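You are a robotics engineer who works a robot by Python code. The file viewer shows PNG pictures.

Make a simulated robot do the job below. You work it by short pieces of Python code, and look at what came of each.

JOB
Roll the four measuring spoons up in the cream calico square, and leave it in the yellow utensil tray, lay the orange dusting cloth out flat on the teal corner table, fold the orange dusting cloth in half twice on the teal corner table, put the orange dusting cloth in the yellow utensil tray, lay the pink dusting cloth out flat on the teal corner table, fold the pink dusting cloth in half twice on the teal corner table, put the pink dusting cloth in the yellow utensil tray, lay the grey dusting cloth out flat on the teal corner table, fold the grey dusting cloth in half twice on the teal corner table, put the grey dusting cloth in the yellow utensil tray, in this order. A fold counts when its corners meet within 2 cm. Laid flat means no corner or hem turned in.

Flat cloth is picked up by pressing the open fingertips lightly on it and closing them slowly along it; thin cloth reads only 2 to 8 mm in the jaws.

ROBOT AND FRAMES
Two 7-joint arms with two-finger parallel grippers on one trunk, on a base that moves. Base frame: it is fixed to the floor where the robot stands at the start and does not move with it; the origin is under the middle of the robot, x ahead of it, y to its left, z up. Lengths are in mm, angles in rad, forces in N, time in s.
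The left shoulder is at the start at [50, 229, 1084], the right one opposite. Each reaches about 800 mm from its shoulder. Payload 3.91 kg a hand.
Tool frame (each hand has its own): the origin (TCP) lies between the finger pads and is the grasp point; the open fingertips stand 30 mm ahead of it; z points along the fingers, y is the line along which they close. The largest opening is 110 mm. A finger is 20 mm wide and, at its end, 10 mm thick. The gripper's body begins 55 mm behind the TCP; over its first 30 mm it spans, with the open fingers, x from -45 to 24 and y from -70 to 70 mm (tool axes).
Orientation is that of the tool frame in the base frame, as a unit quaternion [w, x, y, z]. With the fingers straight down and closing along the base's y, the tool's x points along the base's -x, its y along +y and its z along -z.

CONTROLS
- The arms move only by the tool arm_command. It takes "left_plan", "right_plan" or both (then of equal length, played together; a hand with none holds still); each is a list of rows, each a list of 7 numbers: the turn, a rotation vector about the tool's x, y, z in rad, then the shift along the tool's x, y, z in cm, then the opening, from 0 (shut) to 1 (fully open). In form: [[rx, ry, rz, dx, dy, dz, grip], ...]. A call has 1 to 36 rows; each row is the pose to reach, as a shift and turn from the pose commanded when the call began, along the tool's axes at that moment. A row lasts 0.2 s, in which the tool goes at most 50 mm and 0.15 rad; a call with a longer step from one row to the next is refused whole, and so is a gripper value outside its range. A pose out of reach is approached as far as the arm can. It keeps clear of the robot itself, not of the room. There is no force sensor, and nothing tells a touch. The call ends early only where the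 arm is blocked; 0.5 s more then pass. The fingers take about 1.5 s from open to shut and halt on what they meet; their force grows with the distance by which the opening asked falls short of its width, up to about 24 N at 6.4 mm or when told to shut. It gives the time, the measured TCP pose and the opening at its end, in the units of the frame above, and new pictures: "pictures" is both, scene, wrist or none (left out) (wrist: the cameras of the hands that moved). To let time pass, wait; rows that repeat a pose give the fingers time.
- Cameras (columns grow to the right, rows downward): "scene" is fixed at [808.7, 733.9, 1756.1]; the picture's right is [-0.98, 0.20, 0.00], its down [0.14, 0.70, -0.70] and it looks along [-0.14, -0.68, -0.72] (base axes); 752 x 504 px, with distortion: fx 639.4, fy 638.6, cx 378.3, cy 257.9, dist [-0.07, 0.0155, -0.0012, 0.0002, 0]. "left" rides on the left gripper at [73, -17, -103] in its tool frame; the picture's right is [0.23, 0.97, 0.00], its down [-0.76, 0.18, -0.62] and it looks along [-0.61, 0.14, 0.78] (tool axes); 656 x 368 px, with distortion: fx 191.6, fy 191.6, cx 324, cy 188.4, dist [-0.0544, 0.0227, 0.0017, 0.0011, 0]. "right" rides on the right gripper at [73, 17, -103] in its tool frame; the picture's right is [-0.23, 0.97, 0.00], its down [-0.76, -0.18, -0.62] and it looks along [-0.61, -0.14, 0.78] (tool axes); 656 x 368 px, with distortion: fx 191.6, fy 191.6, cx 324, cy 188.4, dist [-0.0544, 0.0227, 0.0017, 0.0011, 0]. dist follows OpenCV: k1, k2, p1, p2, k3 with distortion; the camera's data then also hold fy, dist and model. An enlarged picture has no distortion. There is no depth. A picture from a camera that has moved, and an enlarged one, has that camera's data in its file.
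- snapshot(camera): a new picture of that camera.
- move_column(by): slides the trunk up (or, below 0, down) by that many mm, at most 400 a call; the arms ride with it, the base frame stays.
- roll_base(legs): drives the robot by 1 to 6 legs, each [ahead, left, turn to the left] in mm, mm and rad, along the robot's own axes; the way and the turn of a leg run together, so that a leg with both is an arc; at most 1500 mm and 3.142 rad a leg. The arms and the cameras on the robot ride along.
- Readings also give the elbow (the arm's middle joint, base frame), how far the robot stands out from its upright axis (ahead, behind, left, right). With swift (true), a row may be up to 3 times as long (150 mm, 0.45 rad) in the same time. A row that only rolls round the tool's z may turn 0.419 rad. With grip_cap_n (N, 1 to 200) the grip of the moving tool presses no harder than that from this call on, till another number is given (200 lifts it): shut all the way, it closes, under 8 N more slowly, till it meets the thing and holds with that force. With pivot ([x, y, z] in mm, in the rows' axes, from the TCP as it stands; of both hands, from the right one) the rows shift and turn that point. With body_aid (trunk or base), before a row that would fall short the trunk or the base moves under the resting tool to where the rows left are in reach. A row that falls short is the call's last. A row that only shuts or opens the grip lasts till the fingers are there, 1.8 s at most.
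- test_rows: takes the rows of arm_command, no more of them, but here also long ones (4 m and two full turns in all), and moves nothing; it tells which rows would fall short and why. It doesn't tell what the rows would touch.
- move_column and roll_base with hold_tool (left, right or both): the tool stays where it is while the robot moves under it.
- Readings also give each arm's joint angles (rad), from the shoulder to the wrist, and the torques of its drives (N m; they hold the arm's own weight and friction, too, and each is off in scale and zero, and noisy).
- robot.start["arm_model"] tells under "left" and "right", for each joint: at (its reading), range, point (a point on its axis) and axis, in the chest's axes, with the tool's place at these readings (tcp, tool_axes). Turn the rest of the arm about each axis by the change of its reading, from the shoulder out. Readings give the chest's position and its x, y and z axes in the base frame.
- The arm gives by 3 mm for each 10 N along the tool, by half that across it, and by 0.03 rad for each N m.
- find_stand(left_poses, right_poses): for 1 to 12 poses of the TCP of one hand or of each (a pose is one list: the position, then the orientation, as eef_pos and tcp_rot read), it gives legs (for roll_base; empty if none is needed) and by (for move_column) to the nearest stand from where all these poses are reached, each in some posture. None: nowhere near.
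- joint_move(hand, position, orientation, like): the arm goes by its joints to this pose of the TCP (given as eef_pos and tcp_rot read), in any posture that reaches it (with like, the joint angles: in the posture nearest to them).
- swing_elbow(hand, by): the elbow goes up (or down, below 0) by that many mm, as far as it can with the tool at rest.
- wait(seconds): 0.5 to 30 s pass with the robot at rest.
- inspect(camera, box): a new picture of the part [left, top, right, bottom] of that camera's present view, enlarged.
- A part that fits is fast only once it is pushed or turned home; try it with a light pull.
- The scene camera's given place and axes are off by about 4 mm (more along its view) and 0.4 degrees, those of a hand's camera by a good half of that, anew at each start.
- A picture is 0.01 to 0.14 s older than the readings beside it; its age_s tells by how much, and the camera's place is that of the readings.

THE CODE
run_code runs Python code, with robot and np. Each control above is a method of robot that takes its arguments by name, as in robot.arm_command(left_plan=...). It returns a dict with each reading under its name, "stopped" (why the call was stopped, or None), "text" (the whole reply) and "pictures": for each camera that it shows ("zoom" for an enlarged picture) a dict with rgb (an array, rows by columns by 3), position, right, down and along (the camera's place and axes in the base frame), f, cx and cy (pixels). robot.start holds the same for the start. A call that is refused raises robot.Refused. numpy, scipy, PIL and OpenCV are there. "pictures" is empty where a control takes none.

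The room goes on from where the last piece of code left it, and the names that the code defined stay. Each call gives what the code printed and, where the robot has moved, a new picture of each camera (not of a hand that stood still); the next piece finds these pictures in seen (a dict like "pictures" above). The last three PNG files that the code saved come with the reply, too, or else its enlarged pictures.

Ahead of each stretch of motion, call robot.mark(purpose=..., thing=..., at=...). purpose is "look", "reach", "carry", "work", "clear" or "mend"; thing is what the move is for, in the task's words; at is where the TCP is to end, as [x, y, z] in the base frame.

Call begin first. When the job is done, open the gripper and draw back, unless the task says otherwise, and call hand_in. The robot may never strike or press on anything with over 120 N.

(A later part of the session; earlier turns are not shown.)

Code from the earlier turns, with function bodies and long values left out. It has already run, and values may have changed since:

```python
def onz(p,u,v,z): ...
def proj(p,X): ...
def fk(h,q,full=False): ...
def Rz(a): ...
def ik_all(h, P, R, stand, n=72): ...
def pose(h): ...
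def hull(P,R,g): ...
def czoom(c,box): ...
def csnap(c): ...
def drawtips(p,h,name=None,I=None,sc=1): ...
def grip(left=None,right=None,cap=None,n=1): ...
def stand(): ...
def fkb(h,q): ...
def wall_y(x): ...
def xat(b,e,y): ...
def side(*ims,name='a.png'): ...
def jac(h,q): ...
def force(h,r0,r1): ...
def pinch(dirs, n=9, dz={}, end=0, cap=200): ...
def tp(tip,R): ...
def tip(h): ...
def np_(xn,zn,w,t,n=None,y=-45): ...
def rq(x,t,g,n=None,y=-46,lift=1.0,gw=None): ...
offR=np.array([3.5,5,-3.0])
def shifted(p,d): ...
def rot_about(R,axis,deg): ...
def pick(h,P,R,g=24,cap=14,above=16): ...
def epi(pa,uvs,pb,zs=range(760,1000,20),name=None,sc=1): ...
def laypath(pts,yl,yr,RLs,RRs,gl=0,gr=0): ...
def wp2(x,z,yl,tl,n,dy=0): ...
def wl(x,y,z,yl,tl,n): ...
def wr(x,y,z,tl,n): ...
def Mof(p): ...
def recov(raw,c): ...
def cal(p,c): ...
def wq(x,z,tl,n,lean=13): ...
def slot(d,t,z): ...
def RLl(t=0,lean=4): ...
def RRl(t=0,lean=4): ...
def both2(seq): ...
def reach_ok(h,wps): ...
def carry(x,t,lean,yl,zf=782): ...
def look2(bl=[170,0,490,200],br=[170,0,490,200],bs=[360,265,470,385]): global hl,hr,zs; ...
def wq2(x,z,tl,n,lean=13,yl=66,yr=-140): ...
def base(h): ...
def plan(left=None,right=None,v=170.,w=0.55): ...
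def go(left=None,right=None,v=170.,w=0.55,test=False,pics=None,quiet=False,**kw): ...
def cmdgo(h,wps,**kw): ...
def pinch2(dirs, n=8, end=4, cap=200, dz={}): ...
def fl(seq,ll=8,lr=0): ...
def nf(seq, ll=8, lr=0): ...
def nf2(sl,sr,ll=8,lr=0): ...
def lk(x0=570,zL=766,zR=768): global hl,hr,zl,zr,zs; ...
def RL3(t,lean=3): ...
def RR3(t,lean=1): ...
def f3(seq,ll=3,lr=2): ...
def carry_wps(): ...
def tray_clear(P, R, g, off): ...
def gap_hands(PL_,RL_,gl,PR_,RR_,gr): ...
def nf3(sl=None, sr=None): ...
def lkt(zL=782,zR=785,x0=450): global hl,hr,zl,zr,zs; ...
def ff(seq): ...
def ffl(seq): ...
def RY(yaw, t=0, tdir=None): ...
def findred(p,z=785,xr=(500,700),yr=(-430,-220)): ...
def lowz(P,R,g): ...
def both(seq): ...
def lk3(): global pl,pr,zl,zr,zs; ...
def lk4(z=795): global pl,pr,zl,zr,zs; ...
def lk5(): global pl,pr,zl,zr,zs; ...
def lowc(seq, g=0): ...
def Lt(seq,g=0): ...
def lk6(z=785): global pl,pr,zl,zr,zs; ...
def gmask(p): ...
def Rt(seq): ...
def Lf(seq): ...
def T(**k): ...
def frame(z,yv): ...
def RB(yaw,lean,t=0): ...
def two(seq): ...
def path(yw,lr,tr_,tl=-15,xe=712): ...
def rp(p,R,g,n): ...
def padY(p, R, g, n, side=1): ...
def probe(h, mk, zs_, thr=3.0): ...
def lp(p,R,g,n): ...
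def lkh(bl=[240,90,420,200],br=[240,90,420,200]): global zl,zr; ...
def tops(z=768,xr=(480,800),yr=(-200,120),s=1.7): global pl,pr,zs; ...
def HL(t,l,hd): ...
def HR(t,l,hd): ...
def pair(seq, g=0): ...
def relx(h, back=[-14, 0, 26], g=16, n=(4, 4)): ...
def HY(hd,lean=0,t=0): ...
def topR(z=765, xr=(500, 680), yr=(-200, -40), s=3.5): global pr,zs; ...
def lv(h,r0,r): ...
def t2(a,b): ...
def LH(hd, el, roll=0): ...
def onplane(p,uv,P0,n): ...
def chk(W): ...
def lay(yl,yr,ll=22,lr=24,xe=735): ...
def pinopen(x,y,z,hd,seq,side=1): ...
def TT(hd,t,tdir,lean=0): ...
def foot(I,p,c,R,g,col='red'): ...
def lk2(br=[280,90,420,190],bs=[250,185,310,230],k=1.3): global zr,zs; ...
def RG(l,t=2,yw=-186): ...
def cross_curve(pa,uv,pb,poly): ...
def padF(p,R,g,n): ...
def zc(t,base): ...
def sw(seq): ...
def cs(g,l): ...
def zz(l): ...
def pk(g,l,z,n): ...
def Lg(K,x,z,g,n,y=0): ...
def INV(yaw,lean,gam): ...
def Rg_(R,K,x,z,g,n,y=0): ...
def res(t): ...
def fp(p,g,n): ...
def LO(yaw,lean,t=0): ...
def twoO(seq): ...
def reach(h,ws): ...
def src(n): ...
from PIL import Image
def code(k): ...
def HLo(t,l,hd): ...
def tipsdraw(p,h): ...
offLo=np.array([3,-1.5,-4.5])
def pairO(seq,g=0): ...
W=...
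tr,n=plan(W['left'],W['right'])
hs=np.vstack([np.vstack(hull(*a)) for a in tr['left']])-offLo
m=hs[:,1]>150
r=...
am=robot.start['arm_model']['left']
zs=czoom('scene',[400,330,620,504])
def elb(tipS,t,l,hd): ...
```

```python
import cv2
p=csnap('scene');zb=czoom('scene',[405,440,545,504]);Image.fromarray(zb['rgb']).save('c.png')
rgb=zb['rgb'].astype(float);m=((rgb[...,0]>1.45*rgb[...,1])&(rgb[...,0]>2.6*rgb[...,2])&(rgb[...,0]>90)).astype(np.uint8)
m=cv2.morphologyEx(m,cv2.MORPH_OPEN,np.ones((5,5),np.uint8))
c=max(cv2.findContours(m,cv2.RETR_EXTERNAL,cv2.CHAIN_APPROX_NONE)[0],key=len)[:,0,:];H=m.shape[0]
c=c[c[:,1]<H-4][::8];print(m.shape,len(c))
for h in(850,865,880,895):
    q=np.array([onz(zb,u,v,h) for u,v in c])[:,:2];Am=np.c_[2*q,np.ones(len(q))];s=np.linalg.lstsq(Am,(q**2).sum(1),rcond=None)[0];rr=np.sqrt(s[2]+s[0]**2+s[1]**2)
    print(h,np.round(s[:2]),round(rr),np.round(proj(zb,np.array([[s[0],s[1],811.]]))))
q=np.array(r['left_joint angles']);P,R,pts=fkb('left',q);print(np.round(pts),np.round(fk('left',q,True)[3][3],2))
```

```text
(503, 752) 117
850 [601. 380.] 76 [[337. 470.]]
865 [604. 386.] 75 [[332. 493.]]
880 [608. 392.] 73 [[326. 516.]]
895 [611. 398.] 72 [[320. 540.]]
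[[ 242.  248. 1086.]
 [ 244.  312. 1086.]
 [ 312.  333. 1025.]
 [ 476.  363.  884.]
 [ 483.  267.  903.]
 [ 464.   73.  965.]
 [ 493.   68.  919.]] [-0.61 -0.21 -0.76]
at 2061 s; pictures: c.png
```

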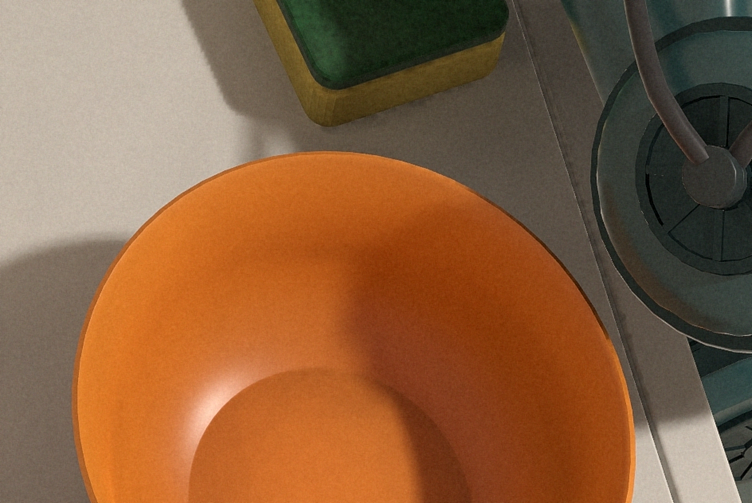

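```python
th=np.linspace(0,2*np.pi,90);RIM=np.c_[604+75*np.cos(th),386+75*np.sin(th),865+0*th]
def elclear(q):
    P,R,pts=fkb('left',q);ax=Rz(stand()[2])@fk('left',q,True)[3][3];e=pts[3]
    d=RIM-e;a=d@ax;rr=np.linalg.norm(d-np.outer(a,ax),axis=1)
    cb=np.min(np.hypot(np.maximum(abs(a)-45,0),np.maximum(rr-48,0)))
    low=e[2]-45*abs(ax[2])-48*np.sqrt(1-ax[2]**2)
    return round(cb),round(low-805),np.round(e)
print('now',elclear(q))
o=ik_all('left',*pose('left'),stand(),n=331);s0=min(o,key=lambda s:np.linalg.norm(s[1]-q))[0];print('swivel',s0)
def scan(tipS,t,l,hd):
    R=HLo(t,l,hd);P=tp(np.array(tipS,float)+offLo,R)
    o=[s for s in ik_all('left',P,R,stand(),n=166) if s[1][5]>0 and s[1][6]>1.0 and s[1][4]<0 and s[0]<2.0]
    a=min(o,key=lambda s:abs(s[0]-s0));b=max(o,key=lambda s:s[0])
    print(tipS,(t,l,hd),'same swivel %.2f'%a[0],elclear(a[1]),'top %.2f'%b[0],elclear(b[1]))
for w in [((582,53,800),31,4,-10),((590,52,825),28,4,-17),((596,51,842),26,4,-22),((572,50,828),26,4,-22),((558,48,801),27,4,-22),((556,47.5,783),28,4,-22),((556,47.5,783),22,4,-18)]: scan(*w)
```

```text
now (7, 14, array([476., 363., 884.]))
swivel 0.94
(582, 53, 800) (31, 4, -10) same swivel 0.94 (8, 19, array([477., 372., 889.])) top 1.10 (7, 53, array([500., 380., 922.]))
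(590, 52, 825) (28, 4, -17) same swivel 0.94 (8, 32, array([487., 374., 902.])) top 1.36 (77, 134, array([531., 394., 996.]))
(596, 51, 842) (26, 4, -22) same swivel 0.94 (7, 42, array([495., 374., 912.])) top 1.64 (160, 219, array([ 543.,  396., 1076.]))
(572, 50, 828) (26, 4, -22) same swivel 0.94 (8, 33, array([488., 375., 903.])) top 1.48 (113, 169, array([ 538.,  396., 1028.]))
(558, 48, 801) (27, 4, -22) same swivel 0.94 (10, 20, array([476., 381., 890.])) top 1.38 (70, 126, array([528., 394., 989.]))
(556, 47.5, 783) (28, 4, -22) same swivel 0.94 (11, 13, array([468., 386., 883.])) top 1.34 (47, 105, array([521., 395., 970.]))
(556, 47.5, 783) (22, 4, -18) same swivel 0.94 (8, 19, array([478., 372., 889.])) top 1.30 (45, 102, array([522., 384., 967.]))
at 2061 s; pictures: none, as the robot has not moved
```

```python
def pairO2(seq,g=0):
    L=[];R_=[]
    for a,b,tl,hl,t,hd,n in seq:
        L.append(lp(np.array(a,float)+offLo,HLo(tl,4,hl),g,n));R_.append(rp(np.array(b,float)+offR,HR(t,4,hd),g,n))
    return dict(left=L,right=R_)
robot.mark(purpose='mend',thing='fold the grey dusting cloth in half',at=[525,-148,806])
W=pairO2([((586,53,805),(572,-148,805),31,-10,30,-4,3),((602,51,845),(581,-150,845),25,-19,22,-5,4),((575,49.5,829),(554,-151,829),25,-19,25,-5,4),((559,48,801),(539,-152.5,801),25,-18,29,-5,4),((557,47.5,783),(537,-153,783),25,-17,31,-5,3)])
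chk(W);tr,n=plan(W['left'],W['right']);print(min((tray_clear(*b,offR+np.array([-15,0,0])) for b in tr['right']),key=lambda q:q[0]))
hs=np.vstack([np.vstack(hull(*a)) for a in tr['left']])-offLo;m=hs[:,1]>150;print('over counter',hs[m,2].min() if m.any() else None,hs[:,1].max())
if go(**W,test=True):
    r=go(**W,grip_cap_n=7)
    print(elclear(np.array(r['left_joint angles'])))
    tops(770,(480,700),(-200,100),2.0);lkh([220,60,440,200],[220,60,440,200])
```

```text
tip distance 205..206, least gap 83
(9.2, array([ 543., -162.,  777.]))
over counter 864.8530188015509 181.18115867083964
left rows 18 min tip z 774 body z 817 max x 641 y 1..180
right rows 18 min tip z 774 body z 814 max x 618 y -202..-53
every row is in reach
t 2064.5 stopped: None
  left [547.7, 52.8, 805.7] z [ 0.37 -0.19 -0.91] x [ 0.32  0.94 -0.07] w 2.1 elb [479. 377. 892.] q [ 0.86  0.31 -1.3   2.1  -2.57  1.7   2.8 ]
  right [525.1, -147.3, 806.2] z [ 0.52  0.03 -0.86] x [0.05 1.   0.06] w 2.1 elb [ 360. -425. 1076.] q [ 1.58  1.13 -2.14  2.49 -2.61  1.17  0.1 ]
(8, 22, array([479., 378., 892.]))
at 2065 s; pictures: scene, right, left, a.png, b.png
```

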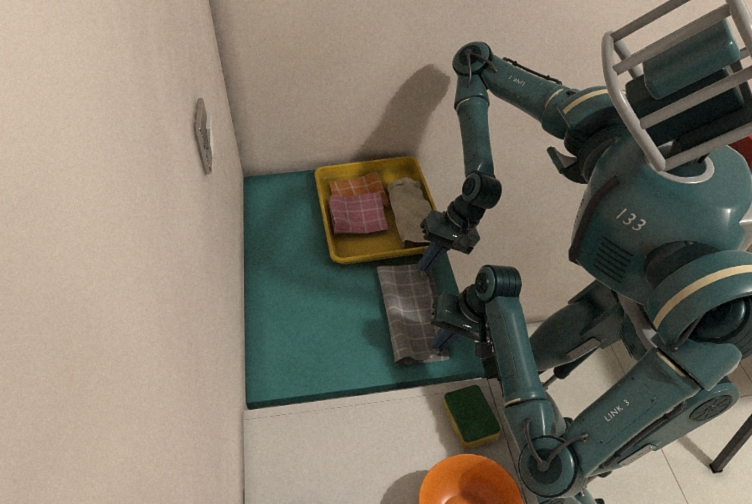

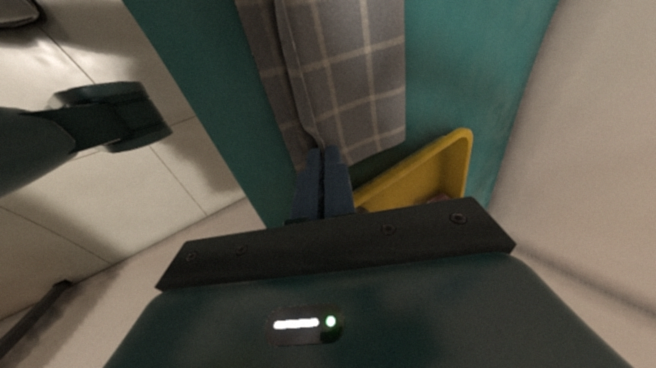

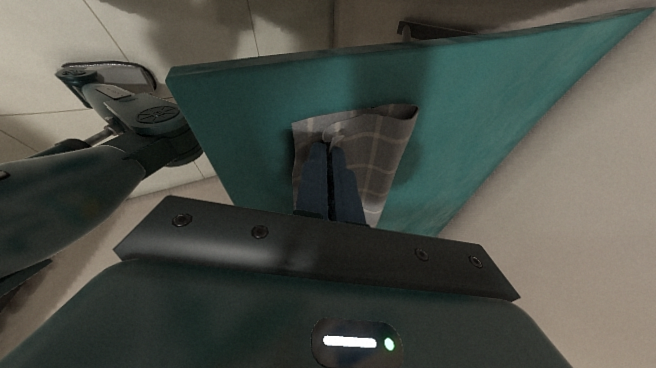

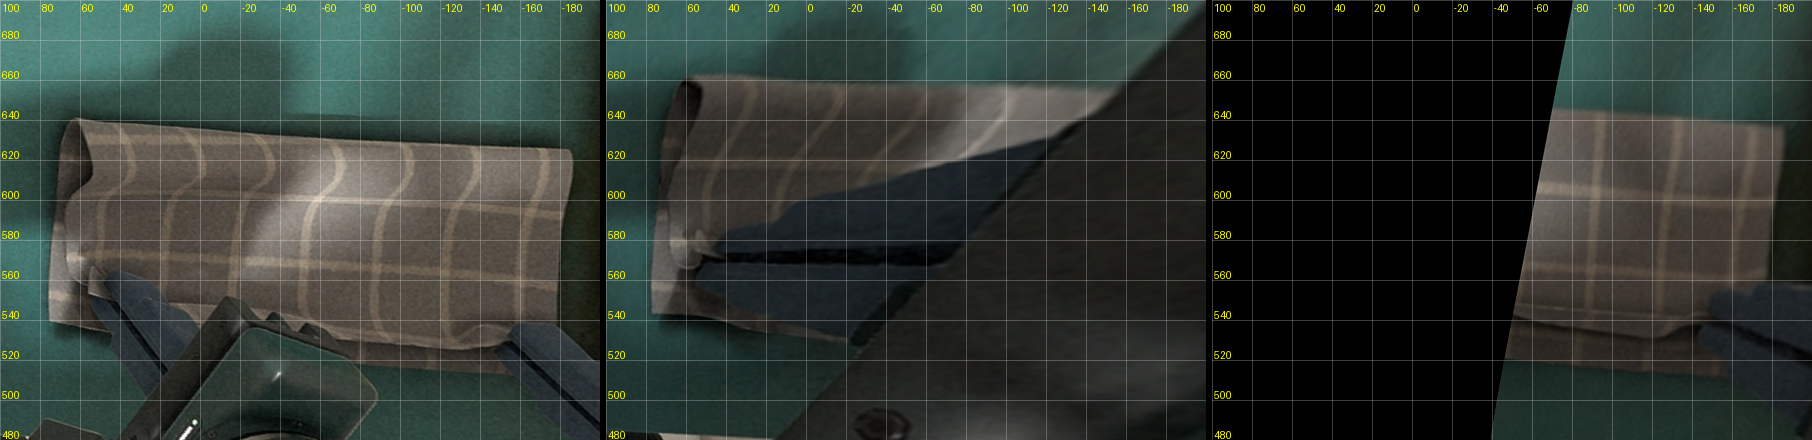

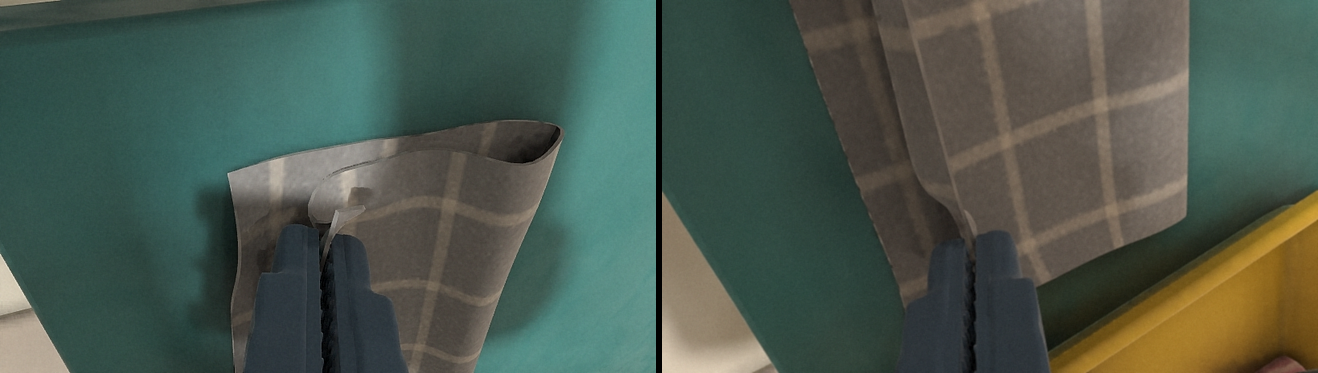

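```python
z1=czoom('left',[300,105,380,160]);z2=czoom('scene',[405,335,460,372]);side(z1['rgb'],z2['rgb'],name='b.png')
```

```text
at 2065 s; pictures: b.png
```

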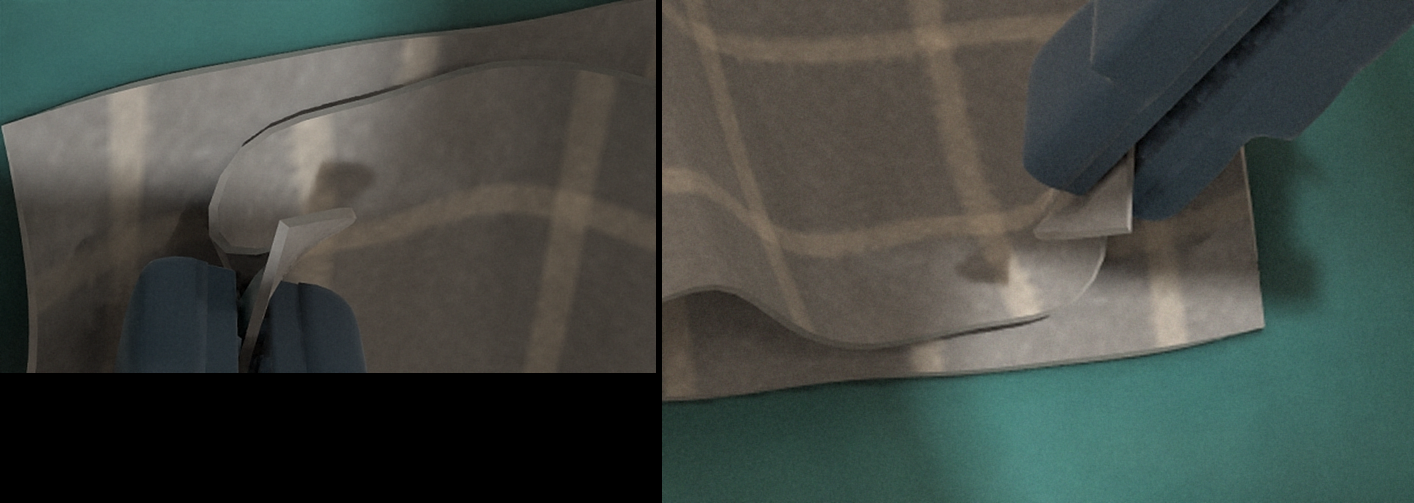

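```python
W=pairO2([((574,48.5,808),(552,-152,808),25,-17,28,-5,3),((620,49,849),(590,-151,846),22,-17,22,-6,5),((589,48.5,829),(557,-151.5,829),25,-16,25,-6,4),((572,48,802),(541,-152.5,802),26,-14,29,-5,4),((564,48,783),(536,-153,783),27,-13,31,-5,3)])
chk(W)
for w in [((574,48.5,808),25,4,-17),((620,49,849),22,4,-17),((589,48.5,829),25,4,-16),((572,48,802),26,4,-14),((564,48,783),27,4,-13)]: scan(*w)
if go(**W,test=True):
    r=go(**W,grip_cap_n=7)
    print(elclear(np.array(r['left_joint angles'])))
    tops(770,(480,700),(-200,100),2.0);lkh([220,60,440,200],[220,60,440,200])
```

```text
tip distance 206..207, least gap 86
(574, 48.5, 808) (25, 4, -17) same swivel 0.94 (7, 27, array([485., 370., 897.])) top 1.32 (61, 117, array([527., 387., 981.]))
(620, 49, 849) (22, 4, -17) same swivel 0.94 (7, 56, array([507., 358., 925.])) top 1.76 (191, 251, array([ 546.,  380., 1110.]))
(589, 48.5, 829) (25, 4, -16) same swivel 0.94 (7, 37, array([494., 364., 907.])) top 1.38 (89, 145, array([ 536.,  386., 1006.]))
(572, 48, 802) (26, 4, -14) same swivel 0.94 (7, 23, array([483., 368., 894.])) top 1.20 (24, 83, array([515., 380., 949.]))
(564, 48, 783) (27, 4, -13) same swivel 0.94 (7, 15, array([475., 371., 885.])) top 1.14 (6, 58, array([503., 379., 926.]))
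left rows 19 min tip z 773 body z 821 max x 664 y 1..175
right rows 19 min tip z 774 body z 814 max x 628 y -202..-54
every row is in reach
t 2068.9 stopped: None
  left [553.1, 52.0, 805.6] z [ 0.42 -0.17 -0.89] x [ 0.26  0.96 -0.06] w 2.1 elb [480. 374. 893.] q [ 0.86  0.3  -1.32  2.09 -2.62  1.72  2.86]
  right [523.9, -147.5, 805.6] z [ 0.52  0.03 -0.86] x [0.05 1.   0.07] w 2.1 elb [ 360. -426. 1077.] q [ 1.59  1.13 -2.16  2.49 -2.62  1.16  0.11]
(9, 22, array([479., 374., 892.]))
at 2069 s; pictures: scene, left, a.png, b.png
```

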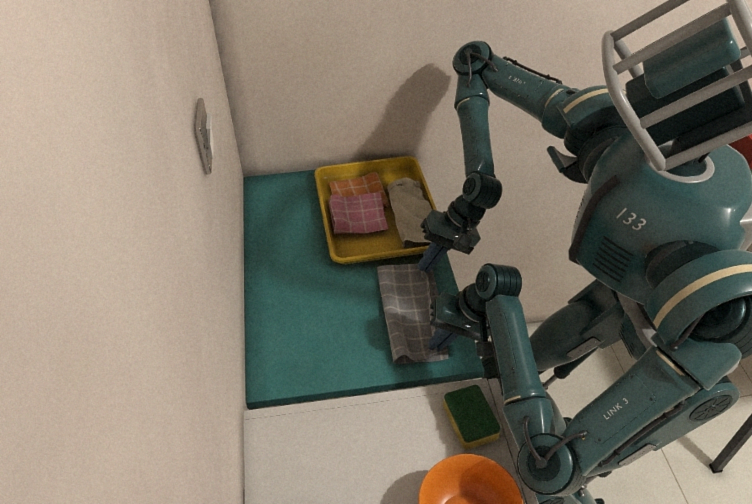

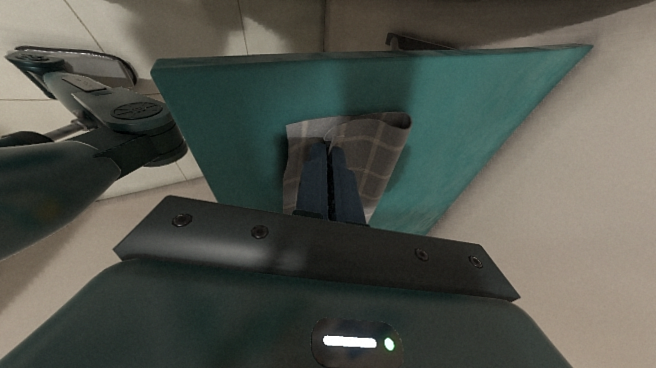

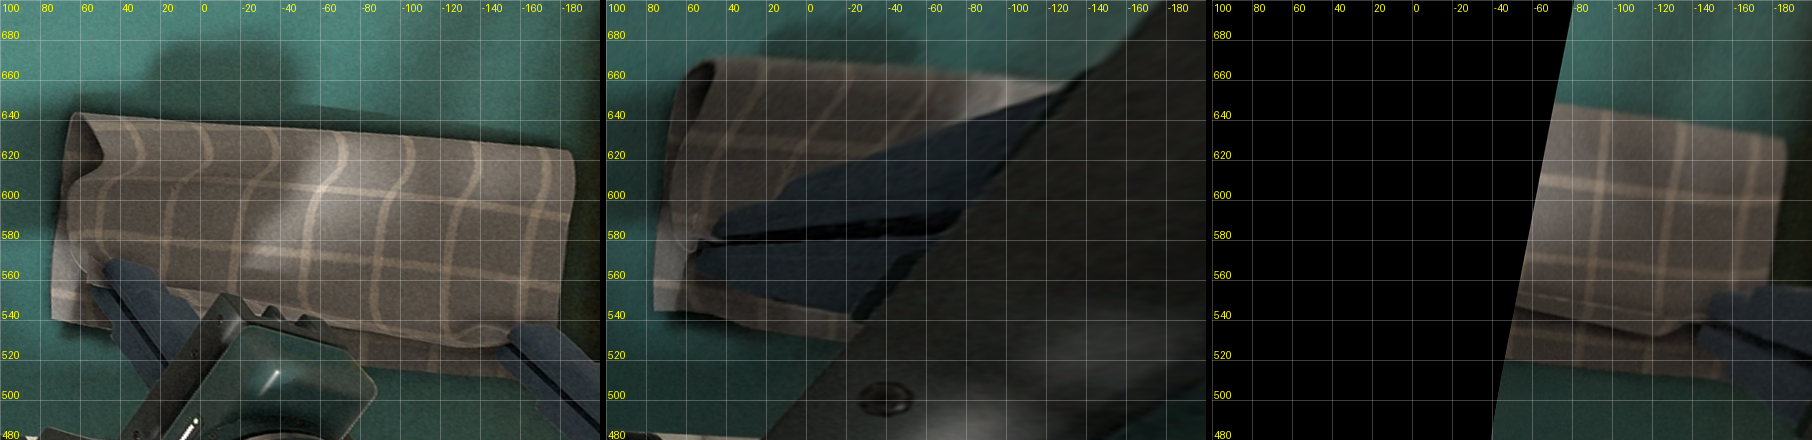

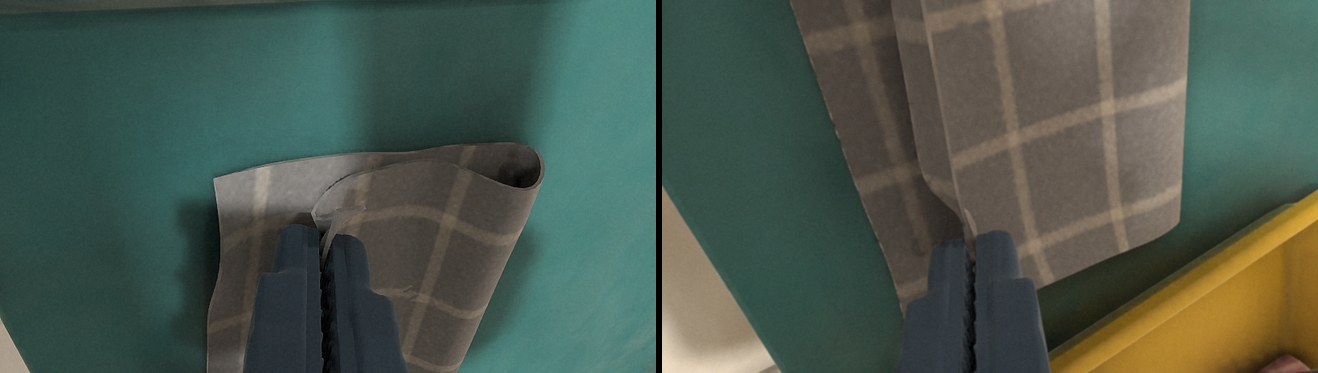

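```python
robot.mark(purpose='clear',thing='grey dusting cloth',at=[575,-135,850])
W=dict(left=relx('left',back=[-16,3,24]),right=relx('right',back=[-16,0,26]))
W['left']+=[lp([575,50,826],HLo(14,4,-15),16,3),lp([612,46,832],HLo(-2,4,-12),13,5)]
W['right']+=[rp([548,-142,828],HR(16,4,-6),16,3),rp([592,-142,832],HR(-2,4,-6),13,5)]
chk(W)
for w in W['left']:
    o=[s for s in ik_all('left',w[0],w[1],stand(),n=166) if s[1][5]>0 and s[1][6]>1.0 and s[1][4]<0 and s[0]<2.0]
    a=min(o,key=lambda s:abs(s[0]-0.98));b=max(o,key=lambda s:s[0]);print('%.2f'%a[0],elclear(a[1]),'%.2f'%b[0],elclear(b[1]))
if go(**W,test=True):
    r=go(**W,grip_cap_n=200);robot.wait(seconds=1.5)
    print(elclear(np.array(r['left_joint angles'])))
    tops(770,(480,700),(-200,100),2.0);lkh([220,60,440,200],[220,60,440,200])
```

```text
tip distance 200..209, least gap 72
0.98 (8, 27, array([483., 371., 897.])) 1.16 (7, 67, array([507., 378., 934.]))
0.98 (8, 33, array([489., 368., 903.])) 1.10 (5, 61, array([505., 374., 929.]))
0.98 (7, 58, array([507., 357., 927.])) 1.48 (126, 183, array([ 544.,  379., 1039.]))
0.98 (27, 86, array([526., 327., 955.])) 1.98 (225, 283, array([ 548.,  334., 1149.]))
left rows 16 min tip z 773 body z 822 max x 693 y -7..172
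right rows 16 min tip z 774 body z 815 max x 669 y -206..-51
right hand would fall short: row 6, 7, 8, 9 (row 6: joint 4 at its end (1 is at the shoulder); short by 5.0 mm and 0.0 rad; another posture of the arm reaches the last pose; with body_aid the robot looks for a place from which the rows are in reach)
at 2069 s; pictures: scene
```

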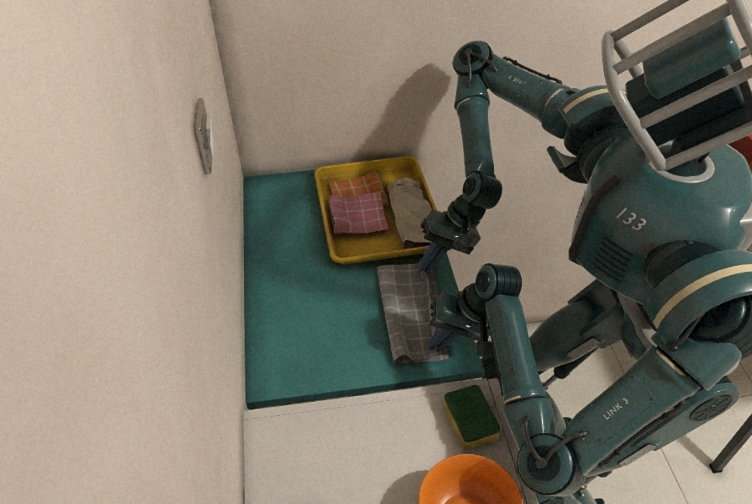

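```python
Rr=relx('right',back=[-16,0,26]);t1=Rr[0][0]+30*Rr[0][1][:,2]
W['right']=[Rr[0],rp(t1+[-16,0,22],HR(24,4,-5),20,4),rp([548,-142,828],HR(13,4,-6),16,3),rp([592,-142,832],HR(-2,4,-6),13,5)]
chk(W)
if go(**W,test=True):
    r=go(**W,grip_cap_n=200);robot.wait(seconds=1.5)
    print(elclear(np.array(r['left_joint angles'])))
    tops(770,(480,700),(-200,100),2.0);lkh([220,60,440,200],[220,60,440,200])
```

```text
tip distance 200..209, least gap 72
left rows 16 min tip z 773 body z 822 max x 693 y -7..172
right rows 16 min tip z 774 body z 815 max x 669 y -206..-52
every row is in reach
t 2072.6 stopped: None
  left [612.4, 48.2, 861.9] z [-0.06 -0.06 -1.  ] x [ 0.21  0.97 -0.07] w 12.7 elb [530. 333. 966.] q [ 1.15  0.17 -1.16  1.59 -1.93  1.84  2.69]
  right [592.5, -143.3, 861.9] z [-0.03  0.08 -1.  ] x [0.11 0.99 0.07] w 13.3 elb [ 418. -386. 1126.] q [ 1.8   0.9  -1.97  1.95 -1.44  1.27 -0.51]
(38, 98, array([530., 333., 966.]))
at 2074 s; pictures: scene, right, left, a.png, b.png
```

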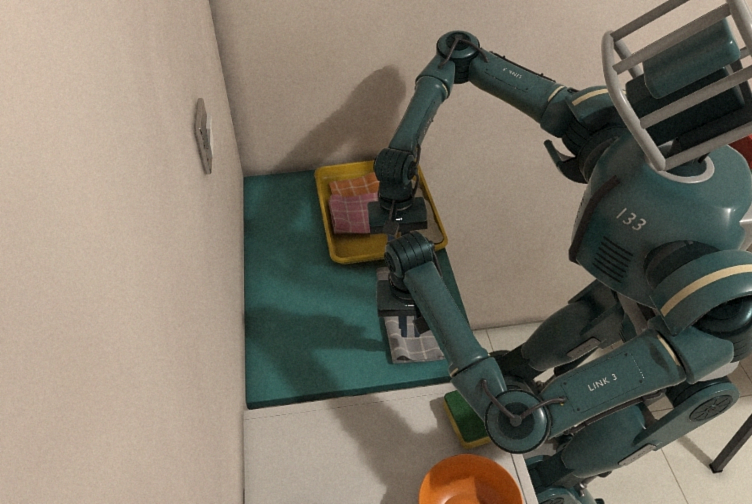

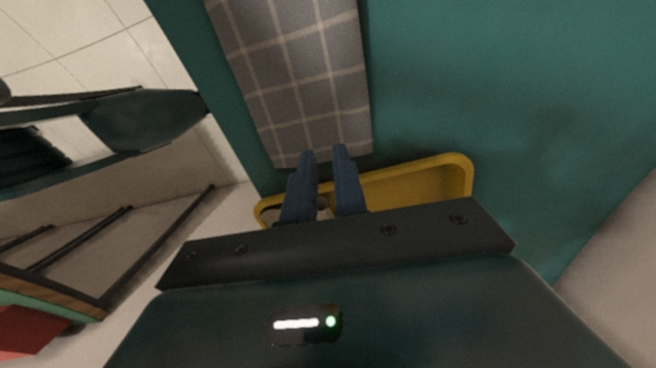

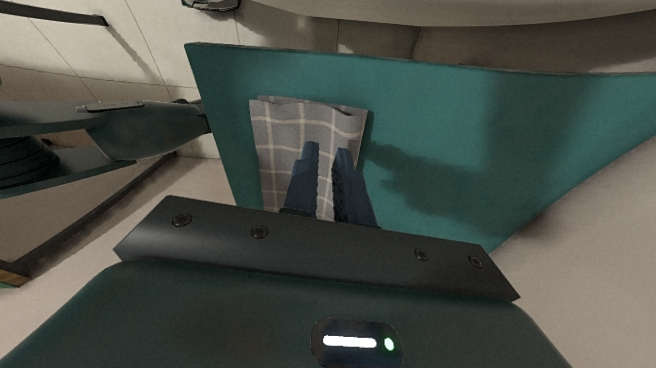

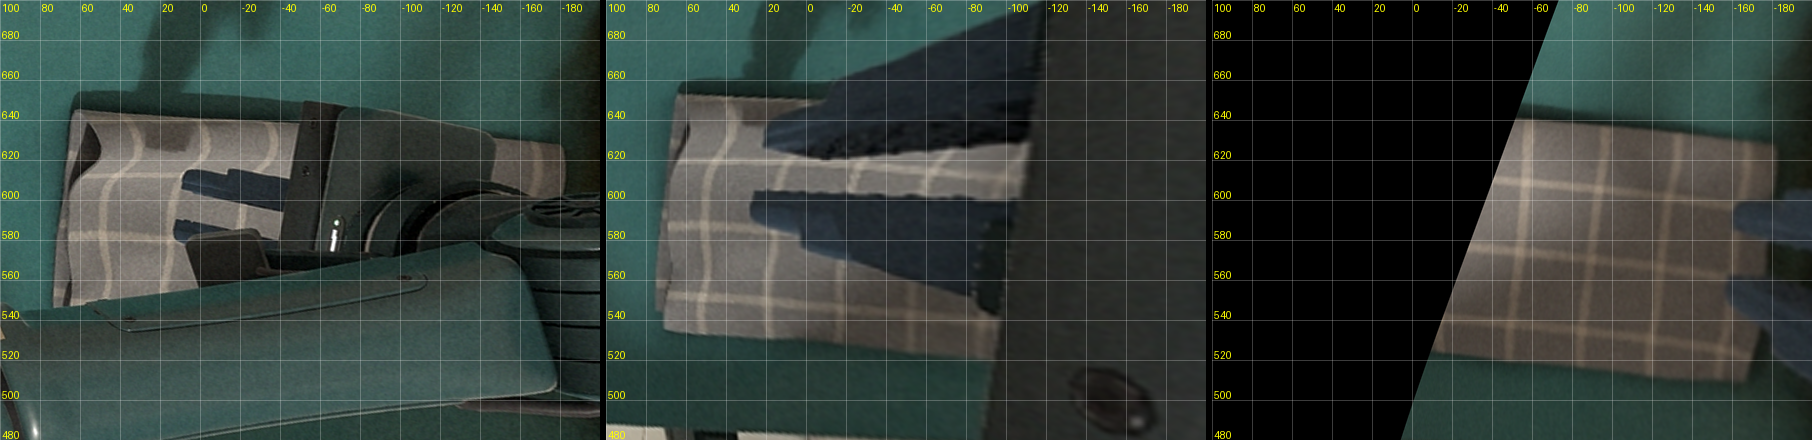

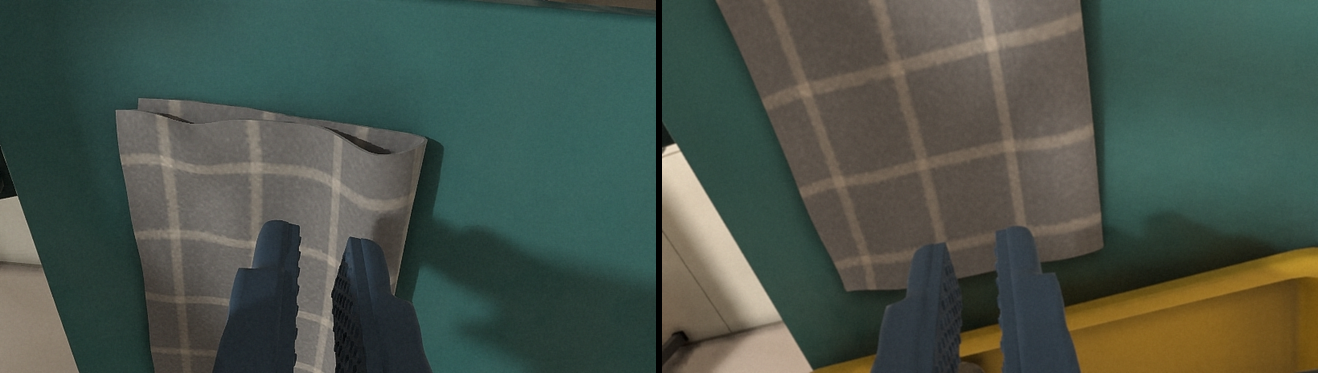

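```python
W=dict(left=[lp([610,100,880],HLo(0,4,-18),14,4),lp([585,215,945],HLo(0,4,-32),18,6),lp([560,285,975],HLo(0,4,-42),20,6)],
       right=[rp([598,-128,836],RB(-78,3,0),26,4),rp([612,-68,838],RB(-42,1,0),58,6),rp([620,3,822],HY(-5,0),90,6)])
chk(W)
for w in W['left']:
    o=[s for s in ik_all('left',w[0],w[1],stand(),n=166) if s[1][5]>0 and s[1][6]>0.5 and s[1][4]<0 and s[0]<2.0]
    a=min(o,key=lambda s:abs(s[0]-1.0));print('%.2f'%a[0],elclear(a[1]),np.round(a[1],2))
if go(**W,test=True):
    robot.mark(purpose='reach',thing='grey dusting cloth',at=[620,3,852])
    r=go(**W,grip_cap_n=200)
    topR(766.5,(490,690),(-190,100),2.5)
    za=czoom('scene',[380,325,460,380]);zb=czoom('scene',[365,250,450,300]);side(za['rgb'],zb['rgb'],name='b.png')
```

```text
tip distance 206..335, least gap 76
1.00 (44, 104, array([527., 373., 973.])) [ 1.15  0.29 -1.02  1.76 -1.88  1.97  2.59]
1.14 (120, 160, array([ 500.,  479., 1027.])) [ 1.3   0.66 -0.97  1.98 -1.55  2.    2.33]
1.22 (192, 194, array([ 454.,  539., 1061.])) [ 1.39  0.92 -0.97  2.08 -1.37  1.99  2.07]
left rows 16 min tip z 839 body z 921 max x 692 y 0..388
right rows 16 min tip z 822 body z 907 max x 692 y -200..75
every row is in reach
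t 2077.8 stopped: None
  left [561.6, 287.7, 1005.2] z [-0.05 -0.05 -1.  ] x [ 0.67  0.74 -0.07] w 20.0 elb [ 441.  552. 1102.] q [ 1.63  0.99 -1.26  2.07 -1.29  1.84  2.02]
  right [620.2, 4.3, 852.2] z [-0.01  0.   -1.  ] x [-1.    0.09  0.01] w 90.4 elb [ 510. -264. 1122.] q [ 1.72  0.41 -1.89  1.73 -1.47  1.3  -1.8 ]
at 2078 s; pictures: scene, right, left, a.png, b.png
```

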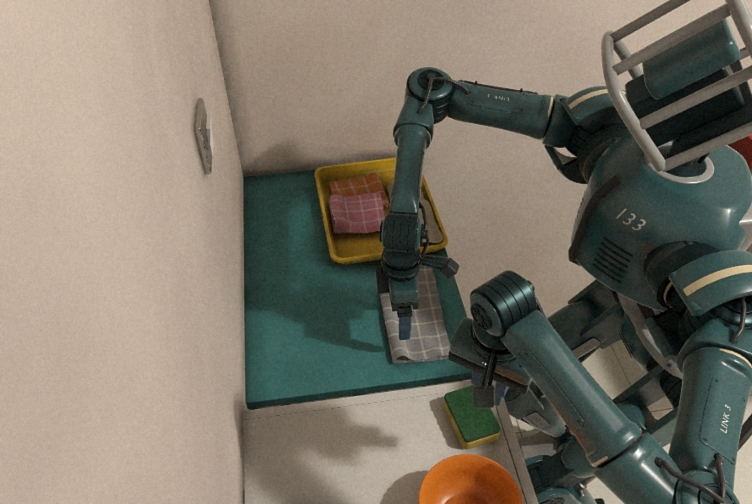

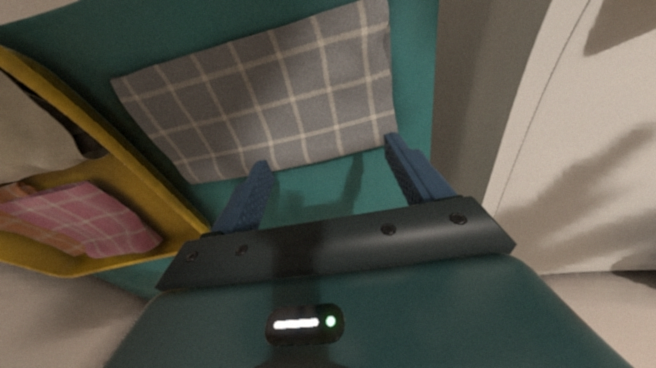

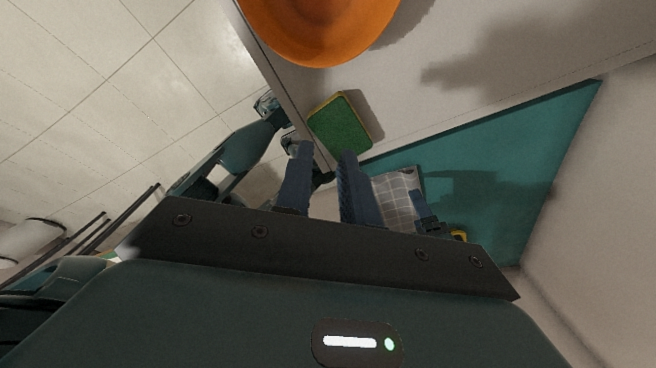

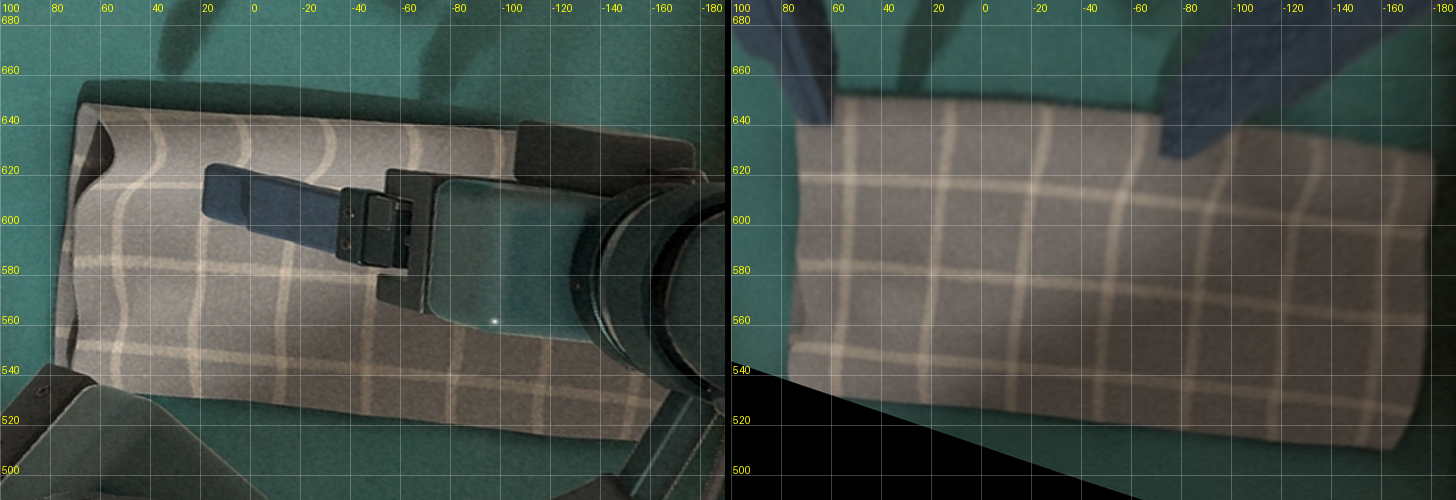

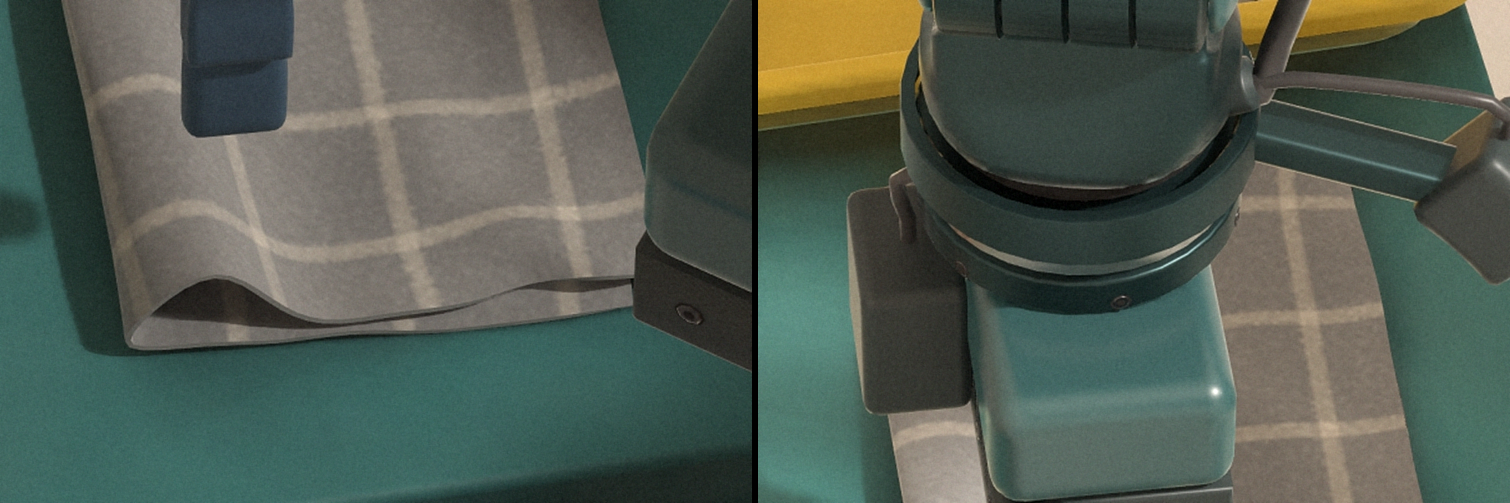

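```python
robot.mark(purpose='work',thing='fold the grey dusting cloth in half',at=[637,9,796])
R=HY(-4.5,0)
r0=go(right=[rp([627,8,795],R,90,3),rp([630,9,783],R,90,2)],grip_cap_n=200,quiet=True)
r1=go(right=[rp([635,9,770],R,90,3),rp([637,9,763.3],R,90,2),rp([637,9,763.3],R,90,2)],quiet=True);lv('right',r0,r1)
robot.mark(purpose='reach',thing='grey dusting cloth',at=[580,52,825])
r0=go(right=[rp([637,9,788],R,90,3),rp([610,30,806],HY(-4.5,0),68,4),rp([582,53,797],HY(-4,0),48,4)],grip_cap_n=200)
robot.wait(seconds=2)
topR(766,(510,690),(-20,110),4.0)
zb=czoom('right',[270,50,440,190]);za=shifted(czoom('scene',[380,325,460,380]),offR);side(zb['rgb'],za['rgb'],name='b.png')
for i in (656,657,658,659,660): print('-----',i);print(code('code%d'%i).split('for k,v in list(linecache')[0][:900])
```

```text
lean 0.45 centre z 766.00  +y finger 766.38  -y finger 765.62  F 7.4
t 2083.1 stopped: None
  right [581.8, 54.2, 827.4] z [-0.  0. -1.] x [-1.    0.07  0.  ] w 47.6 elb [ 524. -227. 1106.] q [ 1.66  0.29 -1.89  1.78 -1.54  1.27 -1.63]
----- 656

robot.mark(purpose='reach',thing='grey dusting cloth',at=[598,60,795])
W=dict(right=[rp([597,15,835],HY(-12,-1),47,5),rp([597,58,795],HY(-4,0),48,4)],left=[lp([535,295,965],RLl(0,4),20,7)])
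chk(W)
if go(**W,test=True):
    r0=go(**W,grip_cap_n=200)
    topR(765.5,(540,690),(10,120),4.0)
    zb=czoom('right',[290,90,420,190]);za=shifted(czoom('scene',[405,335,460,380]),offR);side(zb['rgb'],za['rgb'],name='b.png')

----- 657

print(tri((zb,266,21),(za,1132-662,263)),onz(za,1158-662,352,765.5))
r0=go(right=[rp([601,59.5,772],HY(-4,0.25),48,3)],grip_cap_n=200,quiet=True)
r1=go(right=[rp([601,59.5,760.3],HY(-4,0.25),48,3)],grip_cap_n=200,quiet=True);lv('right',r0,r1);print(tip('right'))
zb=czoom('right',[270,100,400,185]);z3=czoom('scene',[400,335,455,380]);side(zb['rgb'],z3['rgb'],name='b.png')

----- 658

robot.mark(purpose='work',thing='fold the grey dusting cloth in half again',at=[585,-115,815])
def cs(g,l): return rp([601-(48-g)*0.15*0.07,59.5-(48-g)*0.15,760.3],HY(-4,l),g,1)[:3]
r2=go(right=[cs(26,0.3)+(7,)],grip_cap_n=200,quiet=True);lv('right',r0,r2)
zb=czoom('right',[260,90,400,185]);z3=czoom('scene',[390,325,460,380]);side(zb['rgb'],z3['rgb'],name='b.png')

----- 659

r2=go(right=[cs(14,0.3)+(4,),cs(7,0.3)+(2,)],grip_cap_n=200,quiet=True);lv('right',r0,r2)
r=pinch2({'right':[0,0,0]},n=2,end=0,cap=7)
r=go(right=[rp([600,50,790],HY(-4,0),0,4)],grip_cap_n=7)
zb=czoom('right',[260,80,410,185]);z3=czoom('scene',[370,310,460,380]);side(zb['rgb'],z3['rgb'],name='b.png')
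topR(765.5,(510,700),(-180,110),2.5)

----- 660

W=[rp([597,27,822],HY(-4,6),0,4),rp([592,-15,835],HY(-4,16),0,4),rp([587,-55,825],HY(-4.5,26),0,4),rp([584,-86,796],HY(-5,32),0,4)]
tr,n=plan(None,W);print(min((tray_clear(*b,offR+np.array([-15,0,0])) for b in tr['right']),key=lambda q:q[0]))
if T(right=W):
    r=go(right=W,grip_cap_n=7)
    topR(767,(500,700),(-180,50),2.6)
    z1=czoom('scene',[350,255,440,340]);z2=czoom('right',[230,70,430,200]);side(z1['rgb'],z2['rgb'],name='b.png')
at 2085 s; pictures: scene, right, a.png, b.png
```

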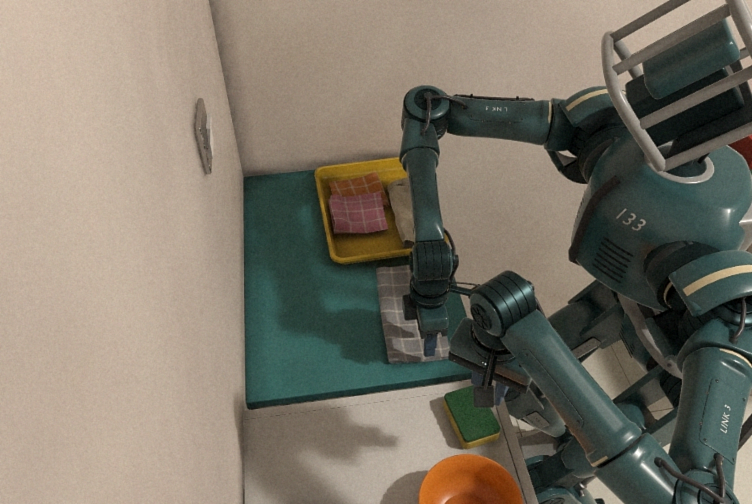

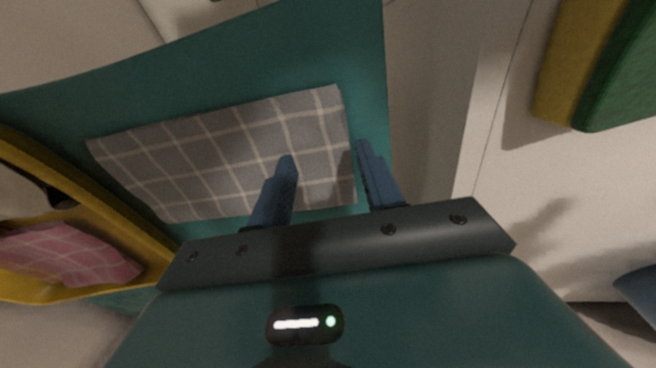

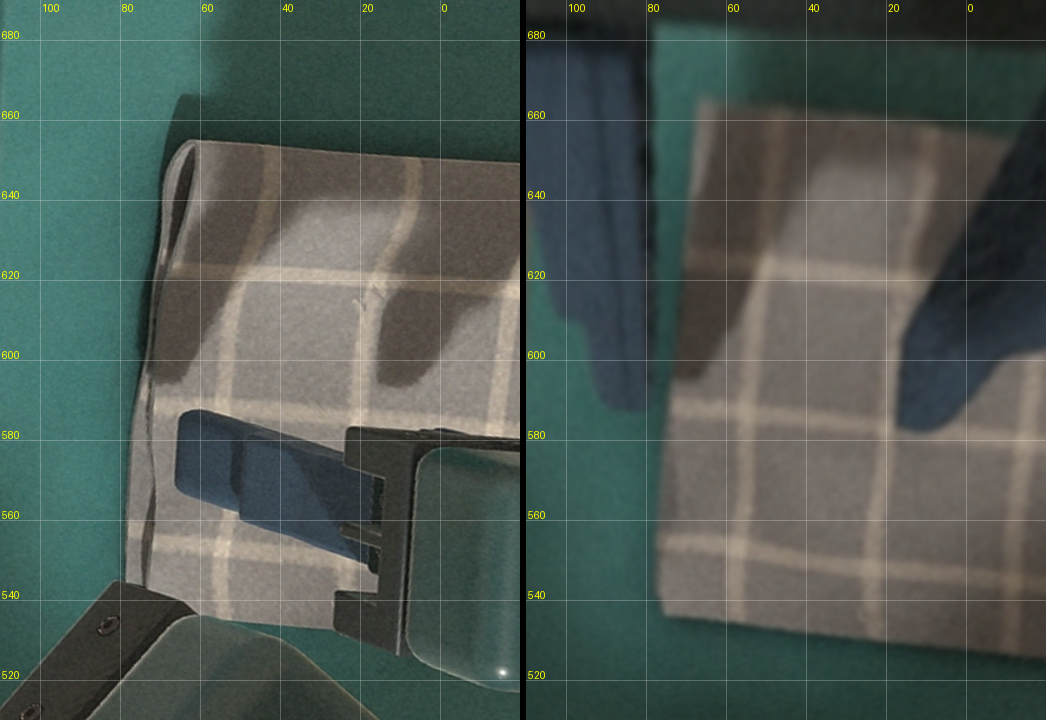

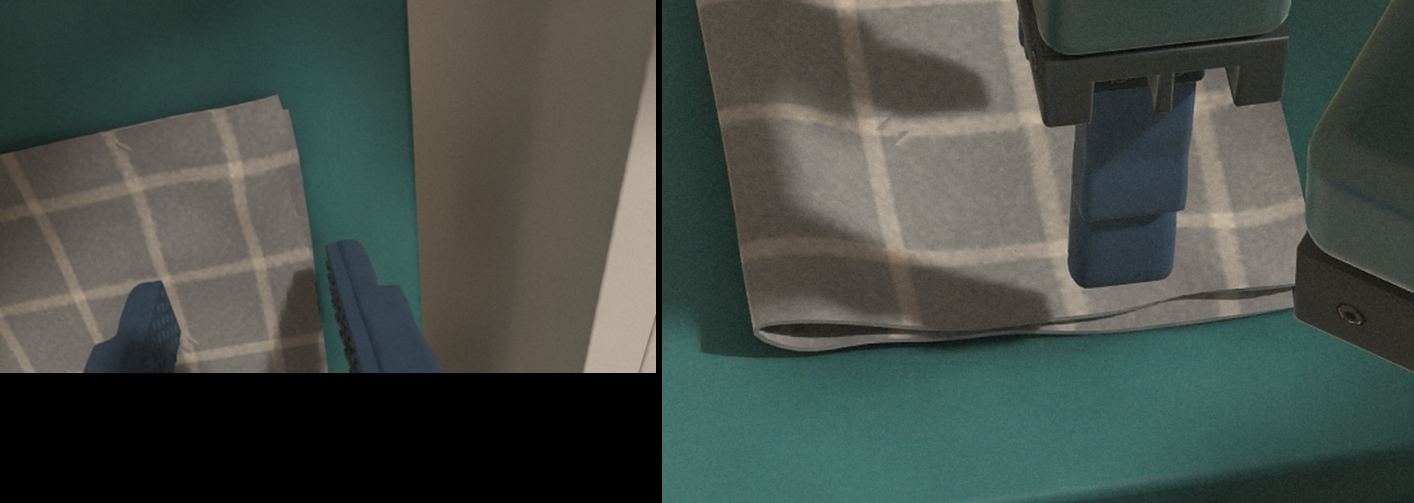

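```python
robot.mark(purpose='reach',thing='grey dusting cloth',at=[583,55,795])
R=HY(-4.5,-2.0)
r0=go(right=[rp([583,54.8,773],R,48,3)],grip_cap_n=200,quiet=True)
r1=go(right=[rp([583,54.8,760.8],R,48,3)],grip_cap_n=200,quiet=True);lv('right',r0,r1);print(tip('right'))
zb=czoom('right',[270,100,400,185]);z3=czoom('scene',[395,335,455,375]);side(zb['rgb'],z3['rgb'],name='b.png')
```

```text
lean -1.95 centre z 764.52  +y finger 763.61  -y finger 765.43  F 10.1
[583.09924902  56.18330918 764.5174019 ]
at 2087 s; pictures: scene, right, b.png
```

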